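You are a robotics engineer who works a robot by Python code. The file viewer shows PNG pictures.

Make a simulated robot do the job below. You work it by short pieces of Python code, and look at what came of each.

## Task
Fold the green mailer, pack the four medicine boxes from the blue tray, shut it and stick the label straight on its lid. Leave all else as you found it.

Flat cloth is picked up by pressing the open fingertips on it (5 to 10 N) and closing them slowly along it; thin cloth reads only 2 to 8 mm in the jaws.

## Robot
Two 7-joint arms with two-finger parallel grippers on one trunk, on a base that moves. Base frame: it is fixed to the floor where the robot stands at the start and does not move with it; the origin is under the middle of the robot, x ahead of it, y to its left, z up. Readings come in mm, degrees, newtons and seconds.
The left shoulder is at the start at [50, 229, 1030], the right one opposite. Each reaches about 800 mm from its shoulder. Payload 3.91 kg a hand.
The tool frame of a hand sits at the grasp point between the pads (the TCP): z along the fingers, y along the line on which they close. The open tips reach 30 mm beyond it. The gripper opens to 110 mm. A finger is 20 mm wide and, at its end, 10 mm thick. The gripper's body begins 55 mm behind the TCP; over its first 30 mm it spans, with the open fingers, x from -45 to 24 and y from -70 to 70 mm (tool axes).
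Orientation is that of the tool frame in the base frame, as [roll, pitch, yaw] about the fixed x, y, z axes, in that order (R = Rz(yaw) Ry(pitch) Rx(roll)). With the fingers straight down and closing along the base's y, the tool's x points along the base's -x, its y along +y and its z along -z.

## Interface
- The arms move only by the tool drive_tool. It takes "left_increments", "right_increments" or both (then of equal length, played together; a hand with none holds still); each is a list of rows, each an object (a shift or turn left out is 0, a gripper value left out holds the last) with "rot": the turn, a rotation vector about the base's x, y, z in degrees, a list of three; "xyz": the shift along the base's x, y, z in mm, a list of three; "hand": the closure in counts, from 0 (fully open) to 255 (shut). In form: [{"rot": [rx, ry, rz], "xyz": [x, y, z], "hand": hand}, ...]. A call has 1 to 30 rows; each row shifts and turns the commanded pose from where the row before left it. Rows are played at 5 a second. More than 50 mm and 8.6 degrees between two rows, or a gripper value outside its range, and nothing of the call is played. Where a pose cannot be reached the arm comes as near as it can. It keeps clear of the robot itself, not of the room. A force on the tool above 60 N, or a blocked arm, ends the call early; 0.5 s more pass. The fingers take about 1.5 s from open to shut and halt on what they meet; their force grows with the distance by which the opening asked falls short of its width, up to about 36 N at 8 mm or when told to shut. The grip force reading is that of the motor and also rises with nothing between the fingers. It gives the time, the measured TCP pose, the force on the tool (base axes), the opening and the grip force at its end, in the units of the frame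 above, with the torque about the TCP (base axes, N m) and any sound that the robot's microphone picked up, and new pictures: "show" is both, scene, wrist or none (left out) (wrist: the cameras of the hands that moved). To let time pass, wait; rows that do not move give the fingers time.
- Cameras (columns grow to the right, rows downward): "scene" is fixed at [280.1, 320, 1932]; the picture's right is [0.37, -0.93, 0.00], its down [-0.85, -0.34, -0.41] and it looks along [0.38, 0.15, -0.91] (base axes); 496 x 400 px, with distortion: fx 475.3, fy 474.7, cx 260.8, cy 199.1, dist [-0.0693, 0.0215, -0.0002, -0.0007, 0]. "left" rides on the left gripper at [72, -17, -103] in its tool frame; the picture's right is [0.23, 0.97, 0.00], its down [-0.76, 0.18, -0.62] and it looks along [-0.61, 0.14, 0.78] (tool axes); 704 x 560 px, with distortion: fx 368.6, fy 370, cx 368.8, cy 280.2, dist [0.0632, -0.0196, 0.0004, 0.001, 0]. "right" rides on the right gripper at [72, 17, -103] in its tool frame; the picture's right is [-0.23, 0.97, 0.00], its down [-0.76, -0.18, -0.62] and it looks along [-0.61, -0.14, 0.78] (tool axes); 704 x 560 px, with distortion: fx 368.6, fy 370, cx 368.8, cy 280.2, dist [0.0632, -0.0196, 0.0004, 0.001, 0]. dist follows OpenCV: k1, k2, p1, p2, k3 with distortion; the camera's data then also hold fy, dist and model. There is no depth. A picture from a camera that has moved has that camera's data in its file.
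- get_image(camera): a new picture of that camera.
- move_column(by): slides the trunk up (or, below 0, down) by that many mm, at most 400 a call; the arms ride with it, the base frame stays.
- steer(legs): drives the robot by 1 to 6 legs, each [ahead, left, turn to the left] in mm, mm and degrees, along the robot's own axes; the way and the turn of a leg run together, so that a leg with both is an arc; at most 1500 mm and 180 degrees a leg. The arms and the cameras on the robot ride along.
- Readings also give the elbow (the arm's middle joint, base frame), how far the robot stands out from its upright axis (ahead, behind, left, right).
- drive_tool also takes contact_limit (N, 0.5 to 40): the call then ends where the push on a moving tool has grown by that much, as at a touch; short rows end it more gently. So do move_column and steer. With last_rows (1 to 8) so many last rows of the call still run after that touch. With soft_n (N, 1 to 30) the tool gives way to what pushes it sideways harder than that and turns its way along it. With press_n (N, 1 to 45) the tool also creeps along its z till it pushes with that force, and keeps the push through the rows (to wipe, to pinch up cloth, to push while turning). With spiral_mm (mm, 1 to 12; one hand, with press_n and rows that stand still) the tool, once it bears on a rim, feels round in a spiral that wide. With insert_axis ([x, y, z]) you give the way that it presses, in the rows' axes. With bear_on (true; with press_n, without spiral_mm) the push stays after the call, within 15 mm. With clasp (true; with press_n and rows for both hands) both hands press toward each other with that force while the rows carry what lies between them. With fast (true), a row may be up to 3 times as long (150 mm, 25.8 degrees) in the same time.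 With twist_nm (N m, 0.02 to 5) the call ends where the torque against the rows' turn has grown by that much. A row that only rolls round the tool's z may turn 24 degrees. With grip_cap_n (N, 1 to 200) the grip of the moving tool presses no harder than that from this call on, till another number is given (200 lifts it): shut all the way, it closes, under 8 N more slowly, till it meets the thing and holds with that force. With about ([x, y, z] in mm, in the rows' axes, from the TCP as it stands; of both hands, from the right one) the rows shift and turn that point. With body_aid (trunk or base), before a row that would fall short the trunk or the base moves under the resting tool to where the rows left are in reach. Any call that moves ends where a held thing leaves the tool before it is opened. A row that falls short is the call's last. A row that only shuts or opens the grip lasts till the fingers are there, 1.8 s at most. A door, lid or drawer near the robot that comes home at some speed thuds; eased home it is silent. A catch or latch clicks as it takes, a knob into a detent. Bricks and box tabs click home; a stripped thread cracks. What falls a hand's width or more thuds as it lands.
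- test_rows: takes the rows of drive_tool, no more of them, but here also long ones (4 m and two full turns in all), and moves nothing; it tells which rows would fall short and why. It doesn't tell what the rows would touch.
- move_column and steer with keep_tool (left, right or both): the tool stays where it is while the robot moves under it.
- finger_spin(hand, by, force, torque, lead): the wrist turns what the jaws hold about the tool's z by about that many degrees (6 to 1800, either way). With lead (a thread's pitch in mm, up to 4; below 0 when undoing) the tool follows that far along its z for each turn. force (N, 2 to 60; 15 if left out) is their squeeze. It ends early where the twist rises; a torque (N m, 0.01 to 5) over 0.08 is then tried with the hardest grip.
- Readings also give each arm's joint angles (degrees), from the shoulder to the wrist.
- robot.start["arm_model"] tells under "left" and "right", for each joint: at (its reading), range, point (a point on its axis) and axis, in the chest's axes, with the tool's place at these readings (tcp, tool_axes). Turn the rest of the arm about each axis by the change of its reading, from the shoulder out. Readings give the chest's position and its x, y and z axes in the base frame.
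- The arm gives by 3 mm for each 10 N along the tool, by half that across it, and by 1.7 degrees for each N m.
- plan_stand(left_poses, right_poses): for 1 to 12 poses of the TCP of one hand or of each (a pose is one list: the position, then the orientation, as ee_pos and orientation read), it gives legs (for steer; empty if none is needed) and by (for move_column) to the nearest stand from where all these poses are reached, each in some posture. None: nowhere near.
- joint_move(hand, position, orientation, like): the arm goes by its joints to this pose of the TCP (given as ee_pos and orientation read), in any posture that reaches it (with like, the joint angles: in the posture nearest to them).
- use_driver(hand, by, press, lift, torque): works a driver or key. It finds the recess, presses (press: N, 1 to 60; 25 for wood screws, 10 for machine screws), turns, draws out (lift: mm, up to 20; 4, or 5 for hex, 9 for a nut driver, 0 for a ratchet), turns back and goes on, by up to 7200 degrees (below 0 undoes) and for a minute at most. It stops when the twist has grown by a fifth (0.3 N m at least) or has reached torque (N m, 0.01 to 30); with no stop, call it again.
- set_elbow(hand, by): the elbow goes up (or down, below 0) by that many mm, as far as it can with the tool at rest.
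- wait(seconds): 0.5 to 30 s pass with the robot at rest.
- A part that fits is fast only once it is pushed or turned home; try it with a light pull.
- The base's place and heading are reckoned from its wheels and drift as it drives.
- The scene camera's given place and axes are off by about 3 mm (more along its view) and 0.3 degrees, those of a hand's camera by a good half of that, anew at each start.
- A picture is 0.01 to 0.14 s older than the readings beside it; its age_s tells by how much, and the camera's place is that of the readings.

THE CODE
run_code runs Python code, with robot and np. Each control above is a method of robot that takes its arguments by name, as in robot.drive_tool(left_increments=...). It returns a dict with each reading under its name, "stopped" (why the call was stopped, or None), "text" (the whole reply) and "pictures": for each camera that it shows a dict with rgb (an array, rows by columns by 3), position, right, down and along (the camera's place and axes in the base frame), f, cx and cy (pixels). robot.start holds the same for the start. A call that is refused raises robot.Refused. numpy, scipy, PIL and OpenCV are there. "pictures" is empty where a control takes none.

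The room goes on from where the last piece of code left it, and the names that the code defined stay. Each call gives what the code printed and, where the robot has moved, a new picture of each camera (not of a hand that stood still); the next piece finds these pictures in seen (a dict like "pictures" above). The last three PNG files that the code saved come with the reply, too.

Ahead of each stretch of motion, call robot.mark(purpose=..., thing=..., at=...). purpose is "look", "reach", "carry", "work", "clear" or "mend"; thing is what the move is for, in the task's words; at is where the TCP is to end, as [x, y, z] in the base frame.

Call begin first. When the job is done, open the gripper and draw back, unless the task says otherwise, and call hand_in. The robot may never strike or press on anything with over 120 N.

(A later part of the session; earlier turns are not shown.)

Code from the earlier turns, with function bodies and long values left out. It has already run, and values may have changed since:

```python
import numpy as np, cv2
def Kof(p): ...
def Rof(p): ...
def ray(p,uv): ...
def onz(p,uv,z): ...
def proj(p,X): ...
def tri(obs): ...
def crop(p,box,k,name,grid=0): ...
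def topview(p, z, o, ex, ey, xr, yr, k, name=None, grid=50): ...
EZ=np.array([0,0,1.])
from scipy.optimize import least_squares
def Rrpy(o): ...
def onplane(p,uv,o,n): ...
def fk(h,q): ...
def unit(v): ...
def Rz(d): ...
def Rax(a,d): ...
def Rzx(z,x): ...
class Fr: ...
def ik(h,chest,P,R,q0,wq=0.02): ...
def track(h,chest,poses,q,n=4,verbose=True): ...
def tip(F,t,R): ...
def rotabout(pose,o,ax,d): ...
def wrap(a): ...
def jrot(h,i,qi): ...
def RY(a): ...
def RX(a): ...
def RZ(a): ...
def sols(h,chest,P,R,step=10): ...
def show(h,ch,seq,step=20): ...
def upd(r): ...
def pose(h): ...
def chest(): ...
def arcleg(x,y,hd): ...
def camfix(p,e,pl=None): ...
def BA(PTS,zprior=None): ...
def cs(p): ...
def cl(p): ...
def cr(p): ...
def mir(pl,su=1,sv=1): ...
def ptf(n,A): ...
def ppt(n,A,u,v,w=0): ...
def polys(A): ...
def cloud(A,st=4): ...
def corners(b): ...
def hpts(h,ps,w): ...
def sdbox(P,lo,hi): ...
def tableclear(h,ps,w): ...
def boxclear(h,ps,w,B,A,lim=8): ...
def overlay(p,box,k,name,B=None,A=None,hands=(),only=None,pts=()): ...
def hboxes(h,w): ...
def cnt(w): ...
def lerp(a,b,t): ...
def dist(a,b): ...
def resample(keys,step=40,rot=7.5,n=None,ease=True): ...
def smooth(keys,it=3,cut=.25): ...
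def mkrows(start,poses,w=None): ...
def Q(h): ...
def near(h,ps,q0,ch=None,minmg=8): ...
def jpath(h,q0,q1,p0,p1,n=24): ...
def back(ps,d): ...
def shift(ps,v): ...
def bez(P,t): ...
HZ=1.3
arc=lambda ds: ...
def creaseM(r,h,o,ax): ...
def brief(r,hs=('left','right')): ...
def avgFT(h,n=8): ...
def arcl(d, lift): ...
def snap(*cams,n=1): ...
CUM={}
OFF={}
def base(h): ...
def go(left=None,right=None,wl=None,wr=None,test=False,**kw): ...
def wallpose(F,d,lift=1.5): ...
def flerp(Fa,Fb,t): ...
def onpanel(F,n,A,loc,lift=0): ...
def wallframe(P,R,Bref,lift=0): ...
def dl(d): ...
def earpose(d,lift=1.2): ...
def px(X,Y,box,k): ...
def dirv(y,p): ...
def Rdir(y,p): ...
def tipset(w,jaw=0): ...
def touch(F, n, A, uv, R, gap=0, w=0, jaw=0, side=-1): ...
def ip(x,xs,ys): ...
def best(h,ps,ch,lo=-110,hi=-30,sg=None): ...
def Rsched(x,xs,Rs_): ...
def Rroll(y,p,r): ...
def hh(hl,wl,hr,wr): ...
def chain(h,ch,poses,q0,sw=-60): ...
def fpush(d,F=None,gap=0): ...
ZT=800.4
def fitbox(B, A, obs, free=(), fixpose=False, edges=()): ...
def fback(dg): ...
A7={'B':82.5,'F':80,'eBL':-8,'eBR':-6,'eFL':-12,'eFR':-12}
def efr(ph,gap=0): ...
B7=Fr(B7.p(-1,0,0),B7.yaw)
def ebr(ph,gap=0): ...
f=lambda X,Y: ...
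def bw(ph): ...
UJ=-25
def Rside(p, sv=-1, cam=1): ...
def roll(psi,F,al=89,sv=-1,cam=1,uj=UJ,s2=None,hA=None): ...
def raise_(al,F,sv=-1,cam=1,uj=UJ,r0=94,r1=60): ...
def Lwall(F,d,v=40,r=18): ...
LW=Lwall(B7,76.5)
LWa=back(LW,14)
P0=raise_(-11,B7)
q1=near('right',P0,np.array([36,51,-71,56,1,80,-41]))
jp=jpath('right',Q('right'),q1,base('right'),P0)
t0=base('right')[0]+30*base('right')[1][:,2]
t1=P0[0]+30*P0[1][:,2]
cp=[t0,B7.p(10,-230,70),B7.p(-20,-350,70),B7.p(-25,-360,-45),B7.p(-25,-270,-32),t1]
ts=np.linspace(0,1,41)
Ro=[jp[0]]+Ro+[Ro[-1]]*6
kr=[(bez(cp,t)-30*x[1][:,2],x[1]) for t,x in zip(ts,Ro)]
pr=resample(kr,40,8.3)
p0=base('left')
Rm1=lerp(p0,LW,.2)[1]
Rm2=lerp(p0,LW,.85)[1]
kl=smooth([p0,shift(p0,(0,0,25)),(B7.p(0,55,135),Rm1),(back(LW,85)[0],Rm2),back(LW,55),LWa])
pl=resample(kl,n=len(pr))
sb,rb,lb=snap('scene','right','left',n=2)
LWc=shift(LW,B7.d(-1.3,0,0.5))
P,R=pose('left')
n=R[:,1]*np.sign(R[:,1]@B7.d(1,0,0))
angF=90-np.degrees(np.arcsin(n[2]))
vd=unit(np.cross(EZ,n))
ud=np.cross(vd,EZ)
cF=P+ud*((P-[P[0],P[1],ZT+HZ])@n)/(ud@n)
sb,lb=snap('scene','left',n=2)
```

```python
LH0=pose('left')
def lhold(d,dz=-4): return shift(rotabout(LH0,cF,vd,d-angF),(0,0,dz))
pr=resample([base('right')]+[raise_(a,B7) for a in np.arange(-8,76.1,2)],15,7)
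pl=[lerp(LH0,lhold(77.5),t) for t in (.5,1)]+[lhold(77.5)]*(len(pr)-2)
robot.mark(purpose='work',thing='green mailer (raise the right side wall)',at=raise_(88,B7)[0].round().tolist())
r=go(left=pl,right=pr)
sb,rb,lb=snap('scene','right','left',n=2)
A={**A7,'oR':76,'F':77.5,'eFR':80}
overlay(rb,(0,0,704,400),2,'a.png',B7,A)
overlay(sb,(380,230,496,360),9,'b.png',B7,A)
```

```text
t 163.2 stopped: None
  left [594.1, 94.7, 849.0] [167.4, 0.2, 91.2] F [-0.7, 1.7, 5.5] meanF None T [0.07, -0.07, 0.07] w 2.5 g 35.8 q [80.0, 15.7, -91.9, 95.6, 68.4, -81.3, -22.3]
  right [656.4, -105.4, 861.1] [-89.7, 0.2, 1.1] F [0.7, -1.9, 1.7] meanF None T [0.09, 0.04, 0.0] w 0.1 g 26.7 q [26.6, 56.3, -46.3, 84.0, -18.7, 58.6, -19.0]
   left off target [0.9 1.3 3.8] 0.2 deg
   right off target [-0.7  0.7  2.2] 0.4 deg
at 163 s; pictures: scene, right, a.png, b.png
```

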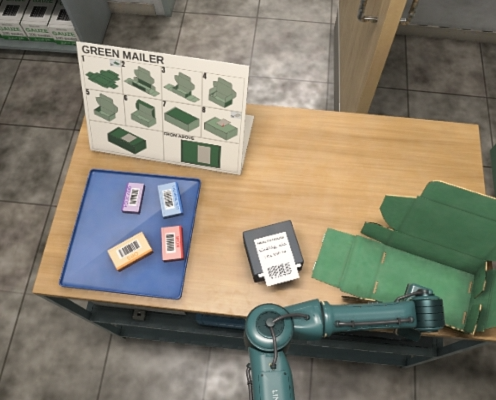

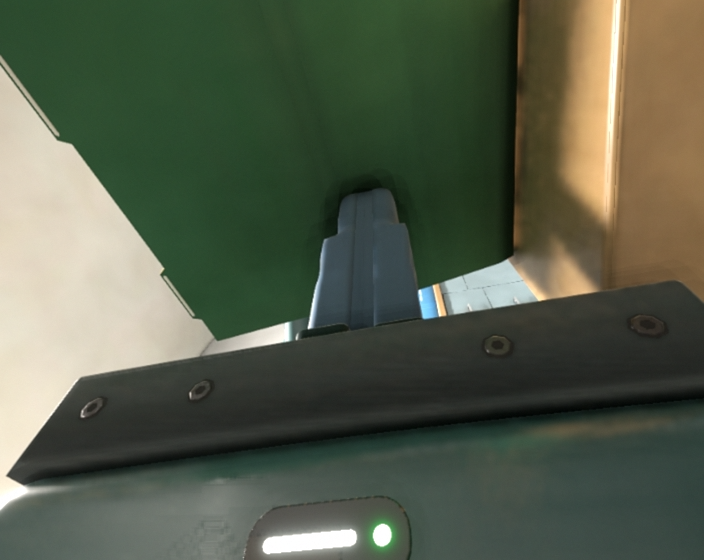

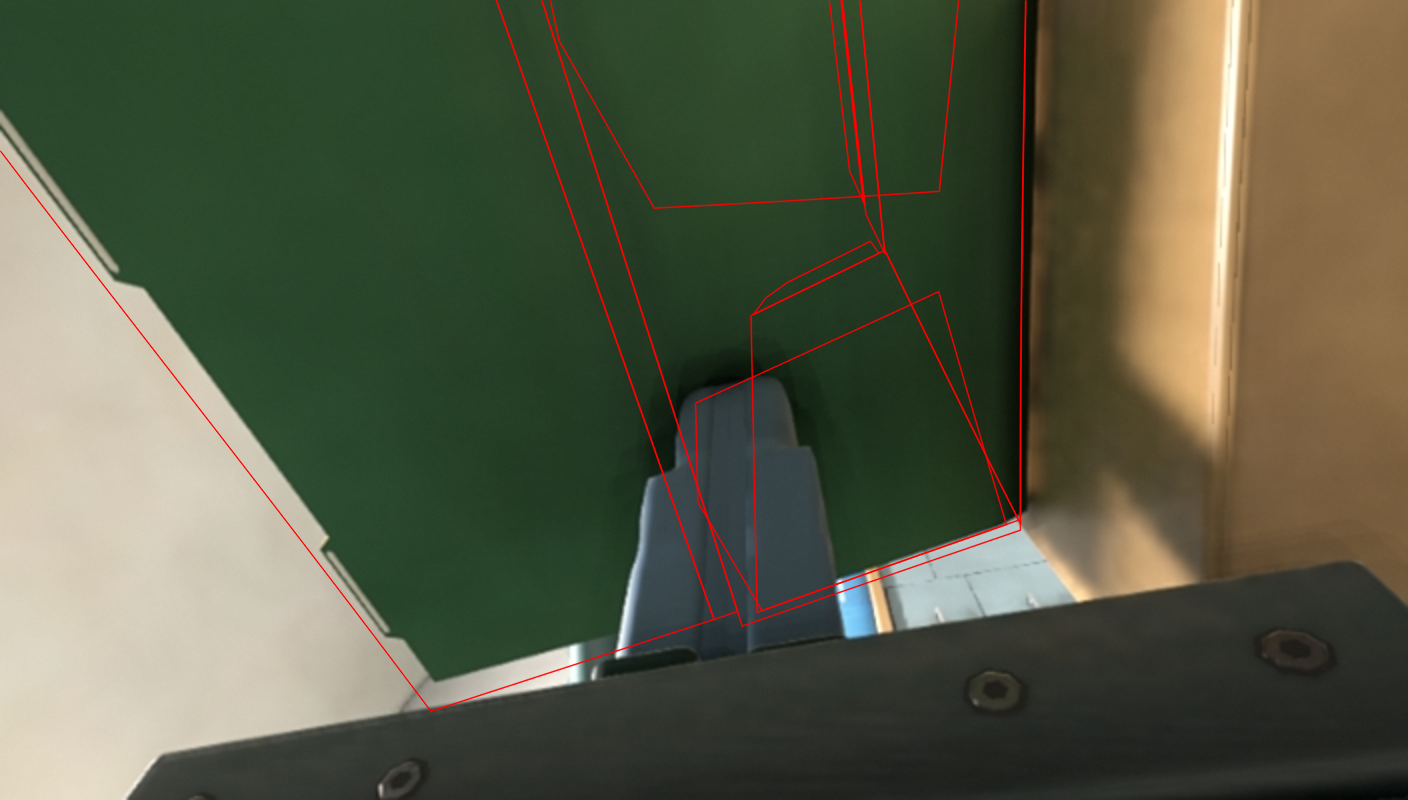

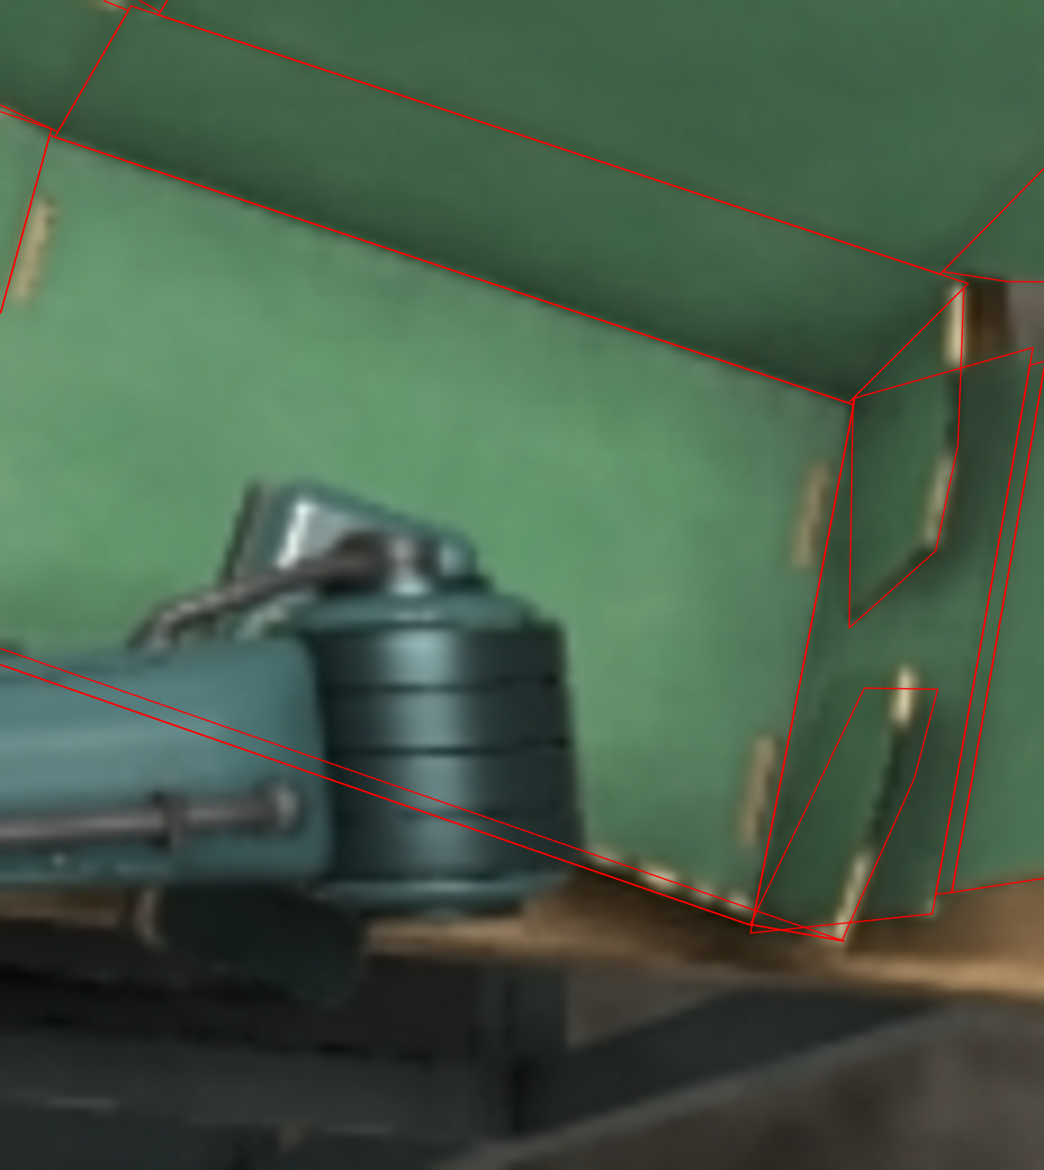

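```python
def roll(psi,w,F,al=88.5,sv=-1,cam=1,uj=UJ,hA=None,pmax=90):
    k='R' if sv<0 else 'L';A={'o'+k:al,'s'+k:psi/2,'i'+k:psi/2}
    if hA is None: hA=ip(psi,[0,90,150,180],[54,50,40,36])
    Ra,ta=ptf('o'+k,A);Rb_,tb=ptf('i'+k,A)
    pa=ppt('o'+k,A,uj,sv*(114+hA),-1.3);pb=ppt('i'+k,A,uj,sv*193,-1.3);na,nb=Ra[:,2],Rb_[:,2]
    def g(x):
        R=Rside(x[2],sv,cam);P=np.array([uj,x[0],x[1]]);up=Rside(x[2]-90,sv,cam)[:,2];jB=int(np.sign(R[:,1]@up))
        SA=tipset(w,-jB)@R.T+P;SB=tipset(w,jB)@R.T+P
        eA=P+R@np.array([0,-jB*w/2,30]);eB=P+R@np.array([0,jB*w/2,30])
        return [((SA-pa)@na).max(),((SB-pb)@nb).max(),(eA-pa)@Ra[:,1],sv*(eB-pb)@Rb_[:,1]]
    x=least_squares(lambda x:g(x)[:3],[sv*140,80,np.clip(psi*.62,1,85)],bounds=([-300,0,-5],[300,200,pmax])).x
    return F.pose([uj,x[0],x[1]],Rside(x[2],sv,cam)),x[2],g(x),A
B8=Fr(B7.p(0.3,0.8,0),B7.yaw-.1)
PS=[10,21,32,43,54,65,76,87,98];WS=[68,68,68,68,68,64,64,60,56]
for psi,w in zip(PS,WS):
    ps,p,gg,A=roll(psi,w,B8);print(psi,w,round(p,1),np.round(gg,1),B8.inv(ps[0]))
S0p=roll(10,68,B8,hA=54)[0];c0=raise_(87,B8,r1=57)
pr=[lerp(base('right'),c0,.5),c0]+[lerp(c0,S0p,t) for t in np.linspace(1/6,1,6)]
wr=[0,0,0]+[68*t for t in (.2,.4,.6,.8,1)]
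pl=[lhold(d) for d in (79,82,85,87.5,89,89,89,89)]
r=go(left=pl,right=pr,wr=wr)
sb,rb,lb=snap('scene','right','left',n=2)
A={**A7,'oR':88.5,'F':89,'eFR':90,'eBR':90,'sR':5,'iR':5}
overlay(rb,(0,0,704,400),2,'a.png',B8,A,only=['oR','sR','iR'])
overlay(sb,(380,230,496,360),9,'b.png',B8,A)
```

```text
10 68 5.2 [ 0.   0.   0.  42.5] [ -25.   -143.5    91.38]
21 68 12.5 [ 0.  -0.  -0.  42.5] [ -25.   -138.64   93.99]
32 68 19.8 [ 0. -0.  0. 43.] [ -25.   -133.42   95.97]
43 68 27.2 [ 0.  -0.   0.  44.1] [ -25.   -127.81   97.29]
54 68 34.9 [ 0.  -0.   0.  45.8] [ -25.   -121.81   97.9 ]
65 64 41.7 [ 0.  -0.   0.  43.9] [ -25.   -117.78   96.21]
76 64 50.1 [ 0.  -0.   0.  46.9] [ -25.   -111.28   95.41]
87 60 57.5 [ 0.  -0.   0.  46.1] [ -25.   -107.45   92.81]
98 56 64.0 [ 0.   0.   0.  45.4] [ -25.   -104.57   89.16]
t 165.9 stopped: None
  left [603.1, 95.2, 850.3] [178.7, 0.1, 91.3] F [1.0, -0.4, 8.1] meanF None T [0.14, 0.0, 0.06] w 2.5 g 36.3 q [79.9, 11.3, -89.4, 83.1, 79.4, -86.6, -31.7]
  right [655.9, -87.1, 892.8] [-95.0, -0.3, 1.1] F [-1.2, -2.0, 0.6] meanF None T [0.0, 0.02, 0.02] w 68.0 g 0.6 q [32.3, 59.5, -49.0, 91.5, -24.0, 51.4, -10.0]
   left off target [0.2 1.6 4. ] 0.4 deg
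   right off target [-0.8  0.5  0.5] 0.4 deg
at 166 s; pictures: scene, right, left, a.png, b.png
```

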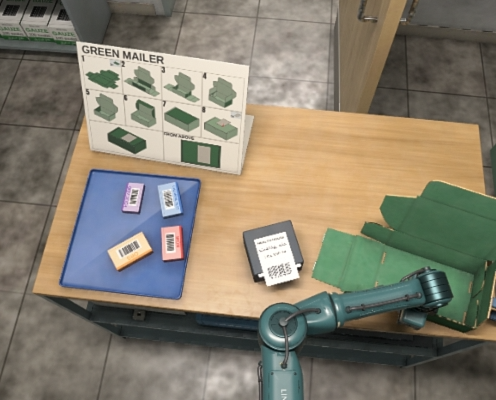

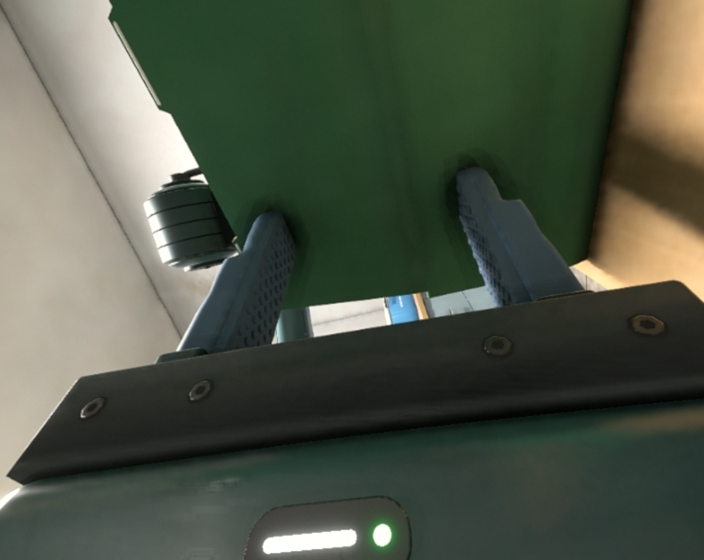

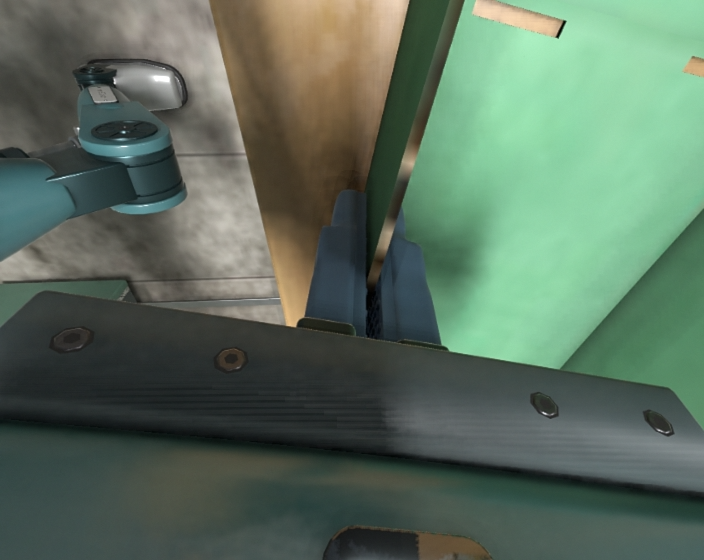

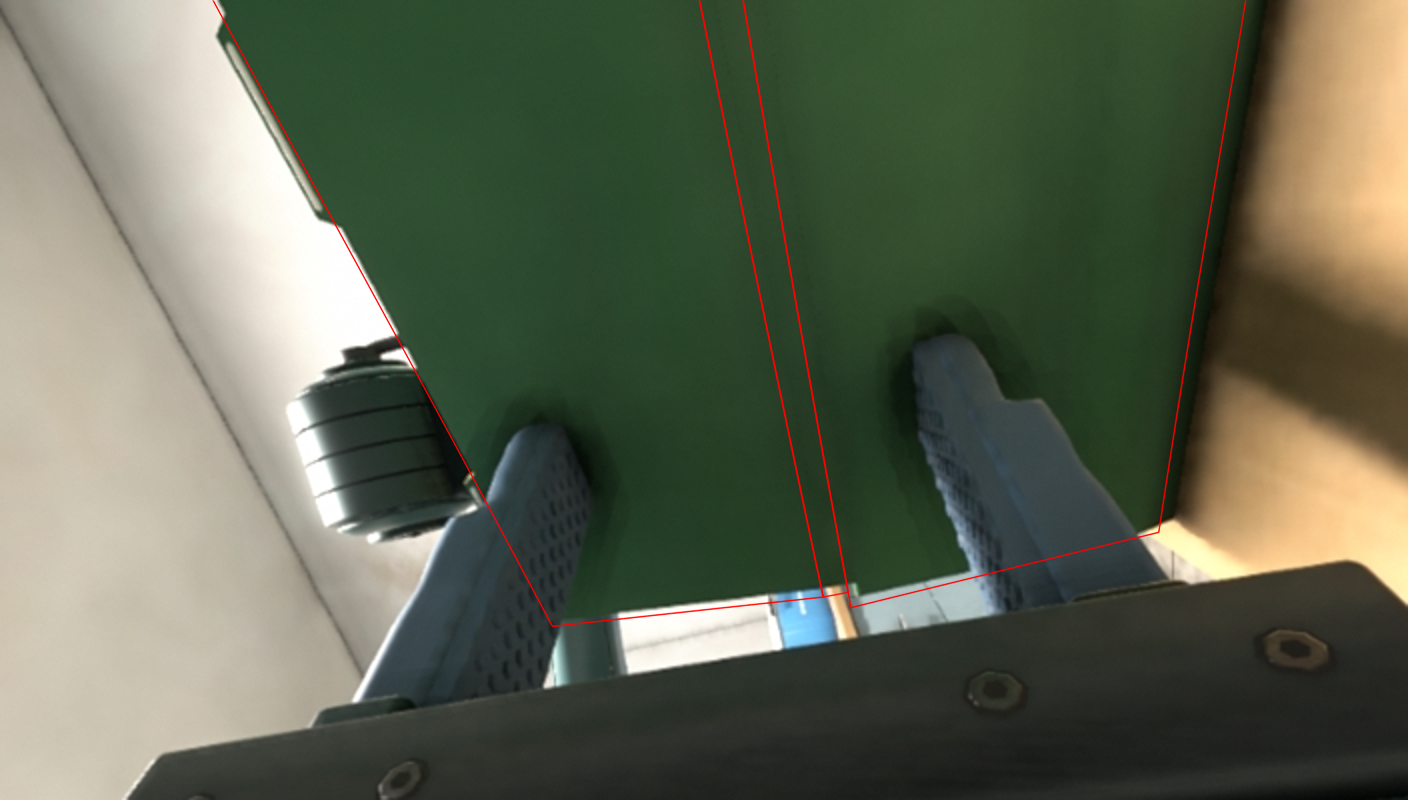

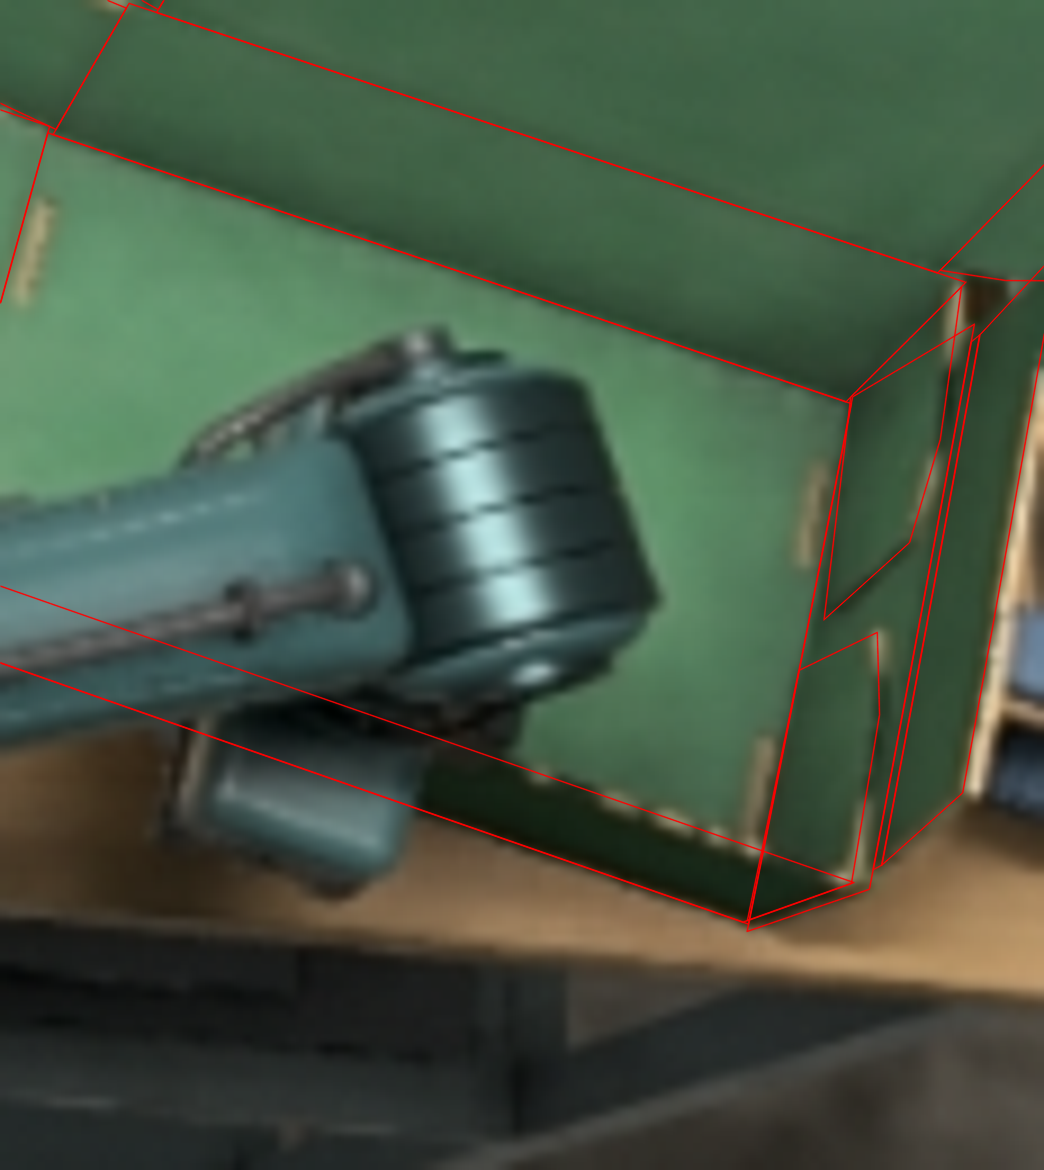

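```python
B9=Fr(B8.p(0,2.2,0),B8.yaw)
pr=[roll(p,w,B9)[0] for p,w in zip([16]+PS[1:],[68]+WS[1:])]
wr=[68]+WS[:-1][1:]+[WS[-1]];wr=[68,68,68,68,68,68,64,60,56]
print([np.round(dist(a,b),1).tolist() for a,b in zip([base('right')]+pr,pr)])
robot.mark(purpose='work',thing='green mailer (roll the right inner wall over the ears)',at=roll(180,8.6,B9)[0][0].round().tolist())
if go(right=pr,test=True):
    r=go(right=pr,wr=wr);brief(r,['left'])
    sb,rb,lb=snap('scene','right','left',n=2)
    A={**A7,'oR':88.5,'F':89,'eFR':90,'eBR':90,'sR':49,'iR':49}
    overlay(rb,(0,0,704,400),2,'a.png',B9,A,only=['oR','sR','iR'])
    overlay(sb,(380,230,496,360),9,'b.png',B8,A,only=['oR','sR','iR','B','lid'])
```

```text
[[5.0, 4.0], [2.5, 3.3], [5.6, 7.3], [5.8, 7.4], [6.0, 7.7], [4.4, 6.8], [6.5, 8.5], [4.6, 7.3], [4.6, 6.5]]
9 rows; every row is in reach
t 168.1 stopped: None
  right [657.0, -47.8, 893.4] [-154.0, -0.1, 0.7] F [-0.5, -2.4, 3.2] meanF None T [0.05, 0.02, 0.01] w 56.8 g 0.1 q [76.0, 51.3, -80.4, 102.0, -86.9, 67.2, 61.9]
   right off target [ 1.1 -1.3  3.8] 0.5 deg
t 168.1 stopped: None
  left [604.5, 94.8, 850.6] [178.7, 0.2, 91.4] F [0.8, 2.7, 7.6] meanF None T [0.05, -0.06, 0.12] w 2.5 g 35.8 q [79.9, 11.3, -89.4, 83.1, 79.4, -86.6, -31.8]
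at 168 s; pictures: scene, right, a.png, b.png
```

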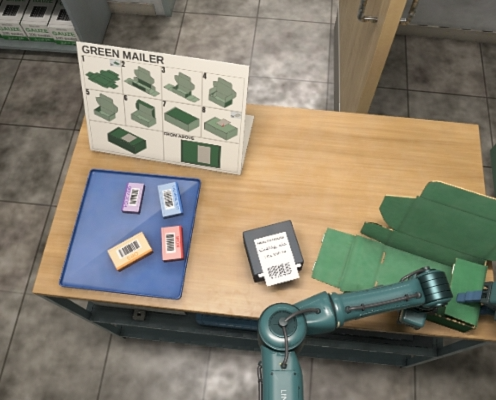

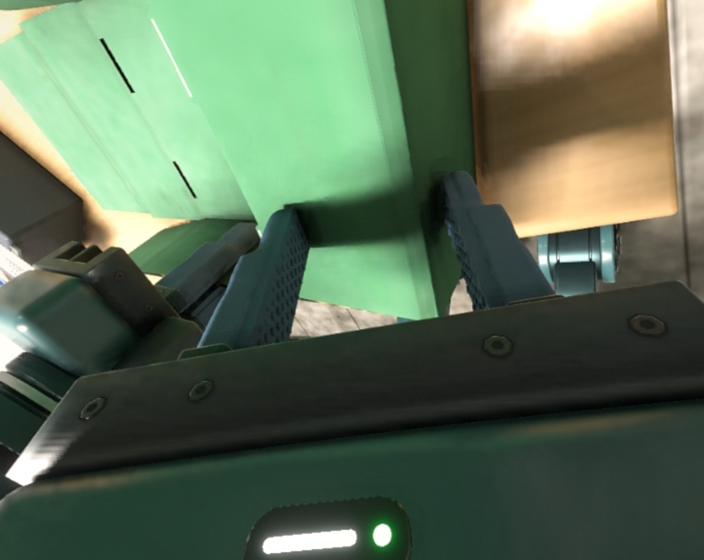

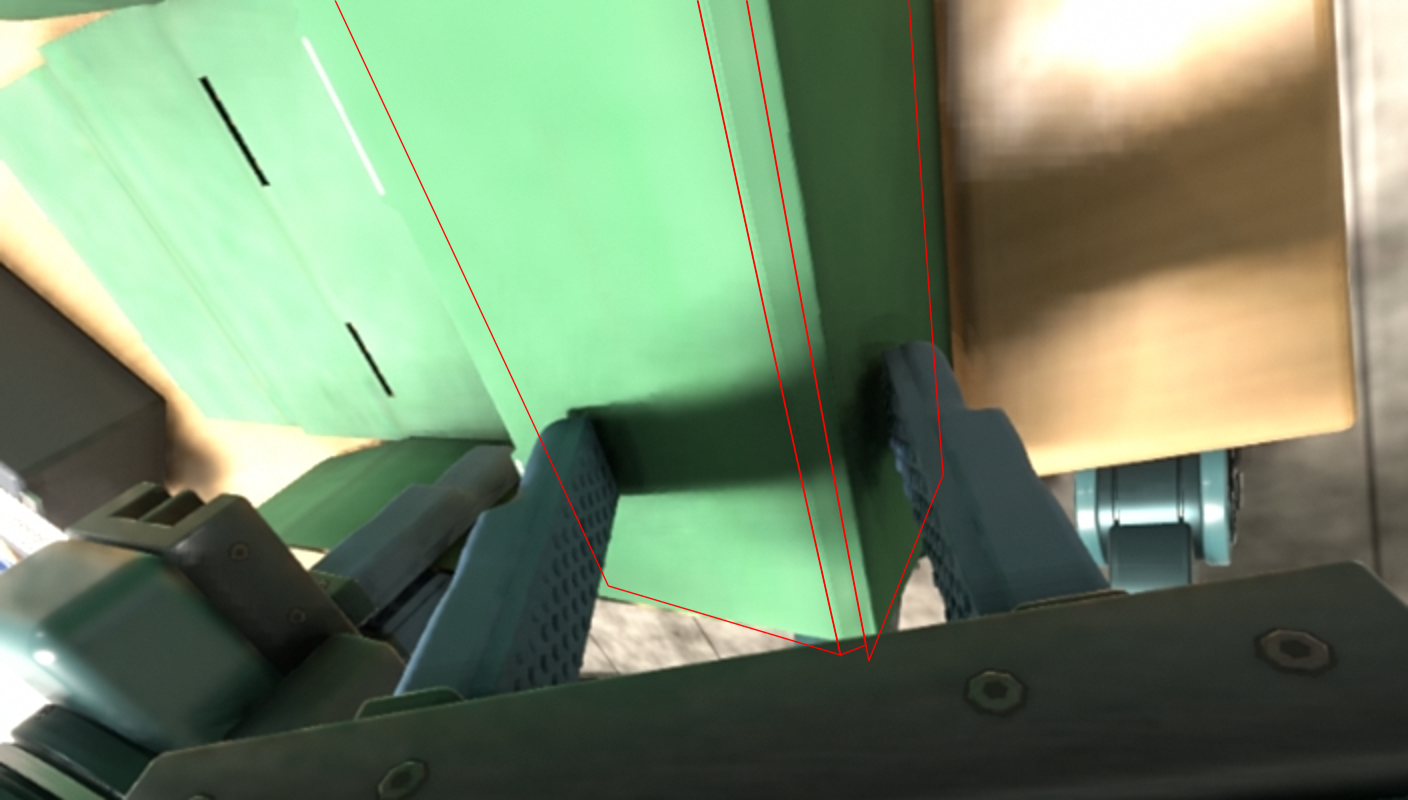

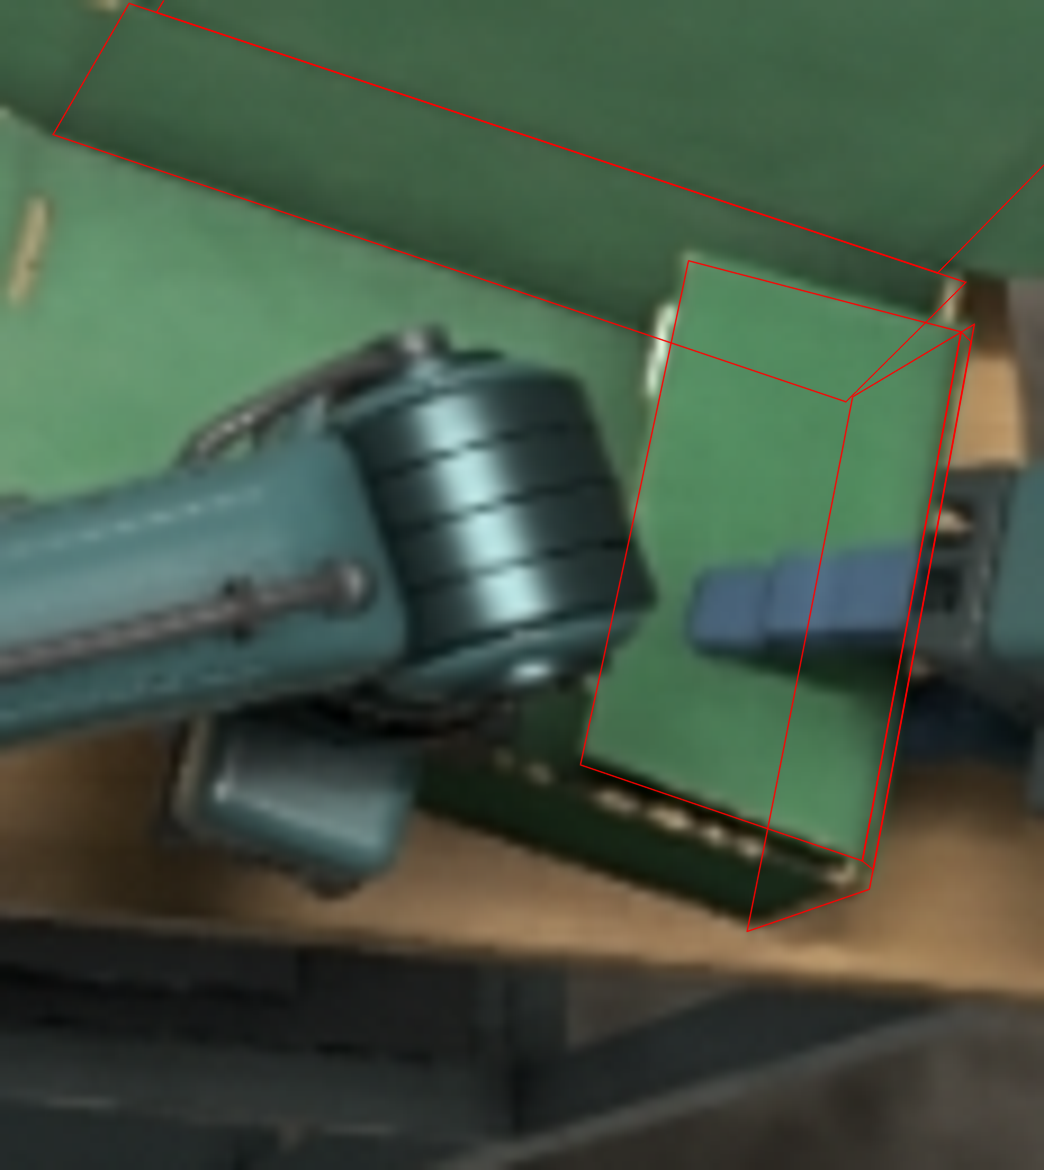

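```python
PS2=[108,118,128,138,148,157,165,171];WS2=[51,46,40.5,34.5,28.5,23,18,14]
B9=Fr(B8.p(0,1.5,0),B8.yaw)
o=[roll(p,w,B9,al=89) for p,w in zip(PS2,WS2)]
for x,p,w in zip(o,PS2,WS2): print(p,w,round(x[1],1),np.round(x[2],1),B9.inv(x[0][0]),hh(pose('left'),3,x[0],w))
pr=[x[0] for x in o]+[o[-1][0]];wr=[56]+WS2
if go(right=pr,test=True):
    r=go(right=pr,wr=wr);brief(r,['left'])
    sb,rb,lb=snap('scene','right','left',n=2)
    A={**A7,'oR':89,'F':89,'eFR':90,'eBR':90,'sR':85.5,'iR':85.5,'B':82}
    overlay(rb,(0,0,704,400),2,'a.png',B9,A,only=['oR','sR','iR'])
    overlay(sb,(300,170,496,380),5,'b.png',B9,A)
```

```text
108 51 69.2 [-0.  -0.   0.  43.5] [ -25.   -102.96   85.38] 60
118 46 73.8 [-0.  -0.   0.  42.3] [ -25.   -102.37   81.83] 58
128 40.5 77.9 [-0.   0.  -0.  40.9] [ -25.   -102.55   78.51] 53
138 34.5 81.0 [ 0.   0.   0.  39.3] [ -25.   -103.7    75.61] 51
148 28.5 83.6 [-0.  -0.   0.  38.1] [ -25.   -105.18   73.  ] 49
157 23 85.8 [ 0.   0.   0.  37.3] [ -25.   -106.69   71.09] 49
165 18 86.7 [ 0.   0.  -0.  36.6] [ -25.   -108.73   69.75] 50
171 14 80.0 [ 0.1  0.1 -0.  34.7] [ -25.   -114.18   69.25] 62
9 rows; every row is in reach
t 170.3 stopped: None
  right [656.8, -50.8, 883.1] [-168.9, -0.7, 1.1] F [-1.5, 5.6, 21.6] meanF None T [0.28, 0.08, -0.05] w 29.6 g 33.0 q [81.8, 44.9, -86.9, 99.5, -92.5, 77.9, 68.1]
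   right off target [ 0.7  6.  13.5] 1.3 deg
t 170.3 stopped: None
  left [604.2, 94.7, 850.6] [178.5, 0.3, 91.4] F [1.4, 0.2, 6.2] meanF None T [0.12, -0.18, 0.11] w 2.5 g 35.7 q [79.9, 11.2, -89.4, 83.0, 79.3, -86.6, -31.8]
at 171 s; pictures: scene, right, a.png, b.png
```

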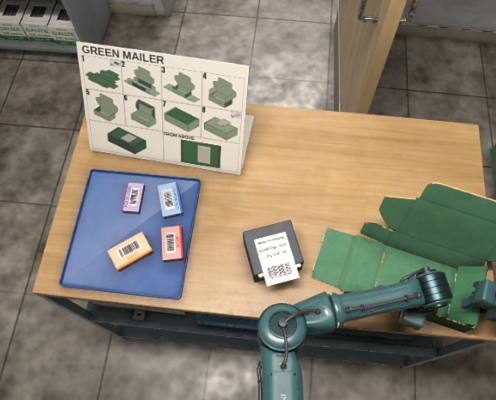

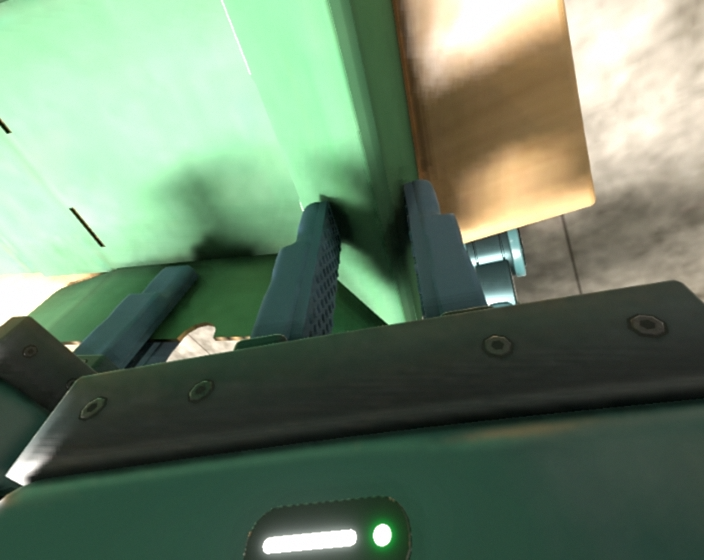

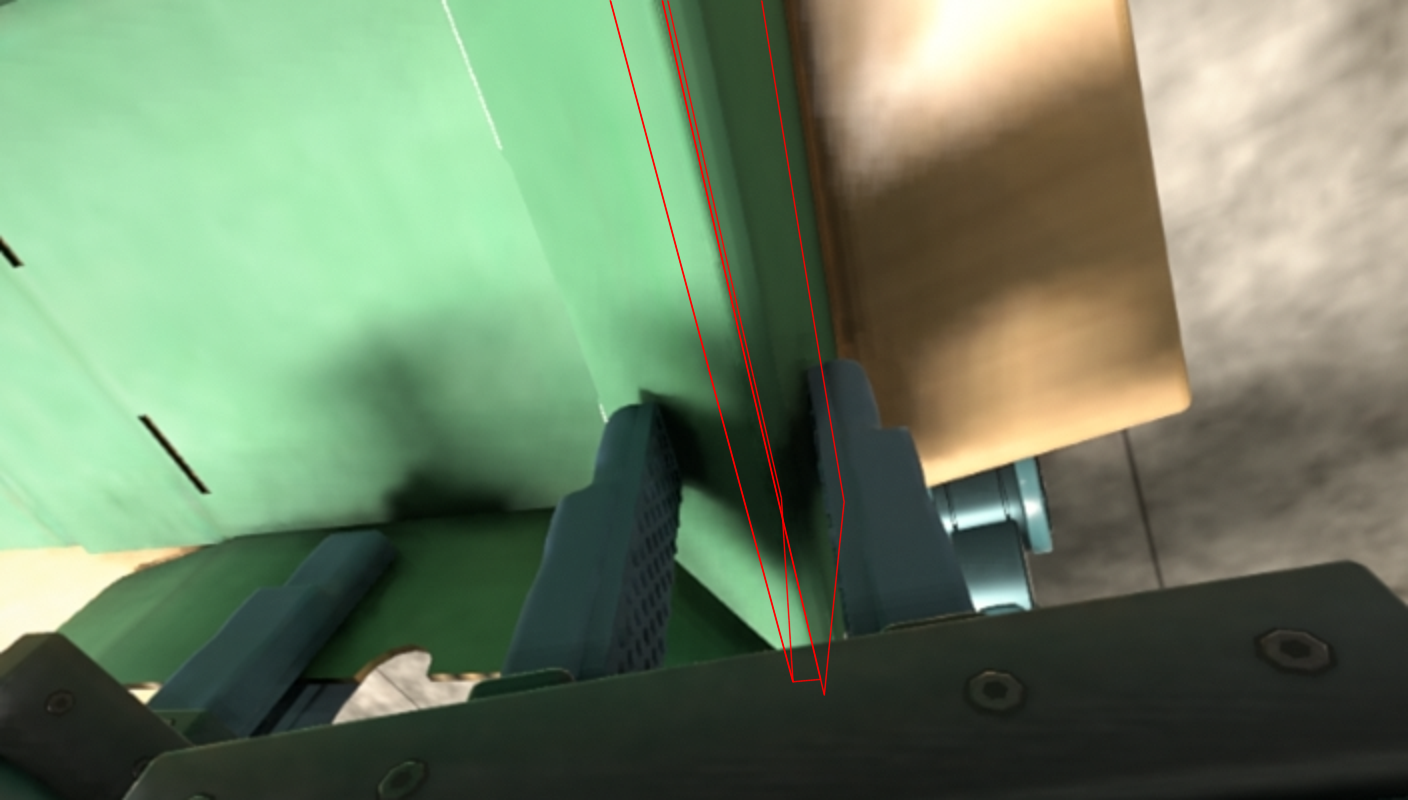

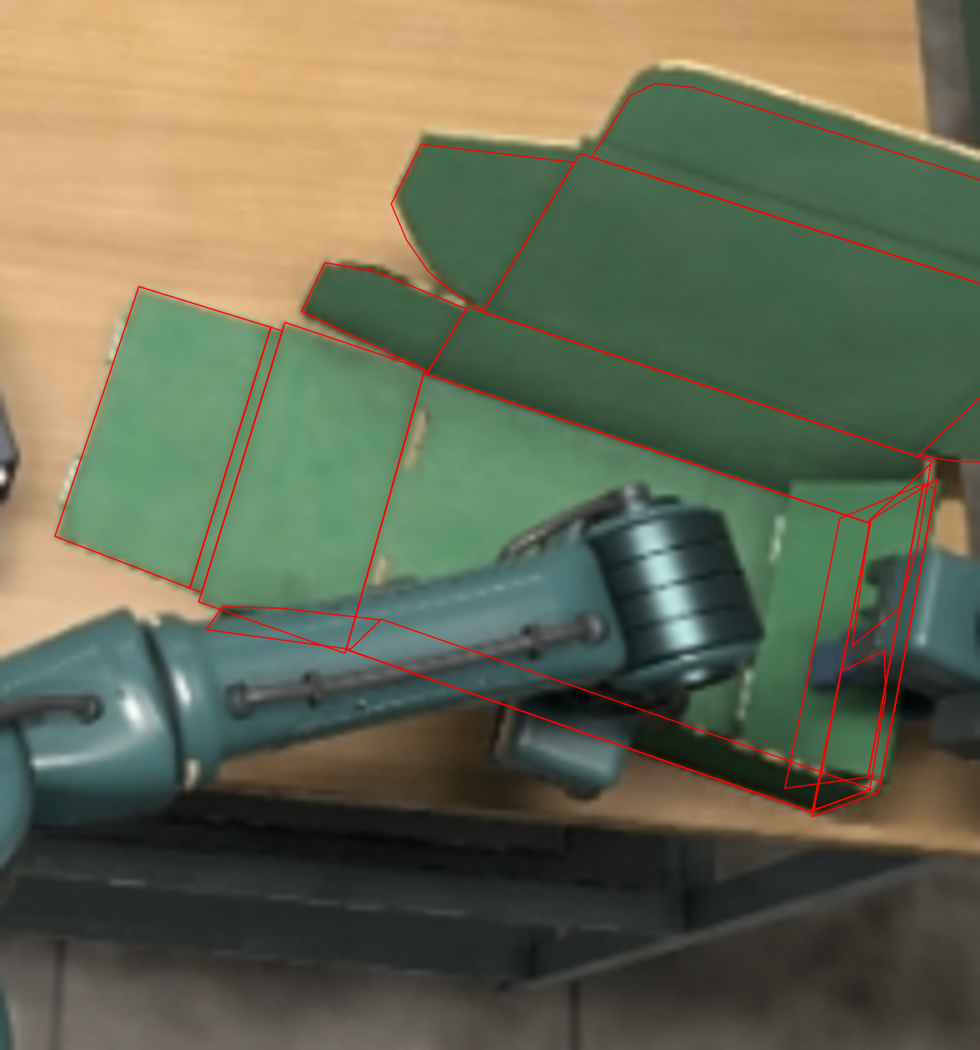

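```python
CUM['right']=o[-1][0];OFF['right']=[(np.zeros(3),np.zeros(3))]
Rrel=roll(126,42,B9,al=89)[0]
robot.mark(purpose='mend',thing='green mailer (free the back ear)',at=Rrel[0].round().tolist())
r=go(right=[lerp(o[-1][0],Rrel,t) for t in (.4,.8,1,1)],wr=[30,38,42,42]);brief(r,['left'])
def tilt(ps,d): return rotabout(ps,cF,vd,-d)
ds=[3,10,17,24,31,37,41]
tl=[tilt(lhold(89,min(1.5,-4+d*.8)),d) for d in ds];tr_=[tilt(shift(Rrel,(0,0,min(2.5,d*.3))),d) for d in ds]
print([round(tableclear('left',x,3)) for x in tl],[round(tableclear('right',x,42)) for x in tr_])
go(left=tl,right=tr_,test=True)
sb,rb=snap('scene','right',n=2)
A={**A7,'oR':89,'F':89,'eFR':90,'eBR':90,'sR':63,'iR':63}
overlay(rb,(0,0,704,400),2,'a.png',B9,A,only=['oR','sR','iR'])
overlay(sb,(300,170,496,380),5,'b.png',B9,A)
```

```text
t 171.9 stopped: None
  right [654.8, -44.6, 879.6] [-168.1, 0.0, 0.9] F [-0.1, -2.3, 0.2] meanF None T [-0.01, 0.0, 0.03] w 42.4 g 2.7 q [81.3, 44.1, -86.6, 98.9, -92.3, 77.3, 68.4]
   right off target [-1.1 -0.   0.1] 0.5 deg
t 171.9 stopped: None
  left [604.4, 94.8, 850.6] [178.8, 0.1, 91.2] F [-0.9, 2.2, 7.1] meanF None T [0.32, 0.01, 0.13] w 2.5 g 36.2 q [80.0, 11.3, -89.3, 83.1, 79.6, -86.8, -31.9]
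[17, 19, 17, 15, 12, 10, 9] [46, 52, 55, 58, 60, 61, 61]
7 rows; every row is in reach
at 172 s; pictures: scene, right, a.png, b.png
```

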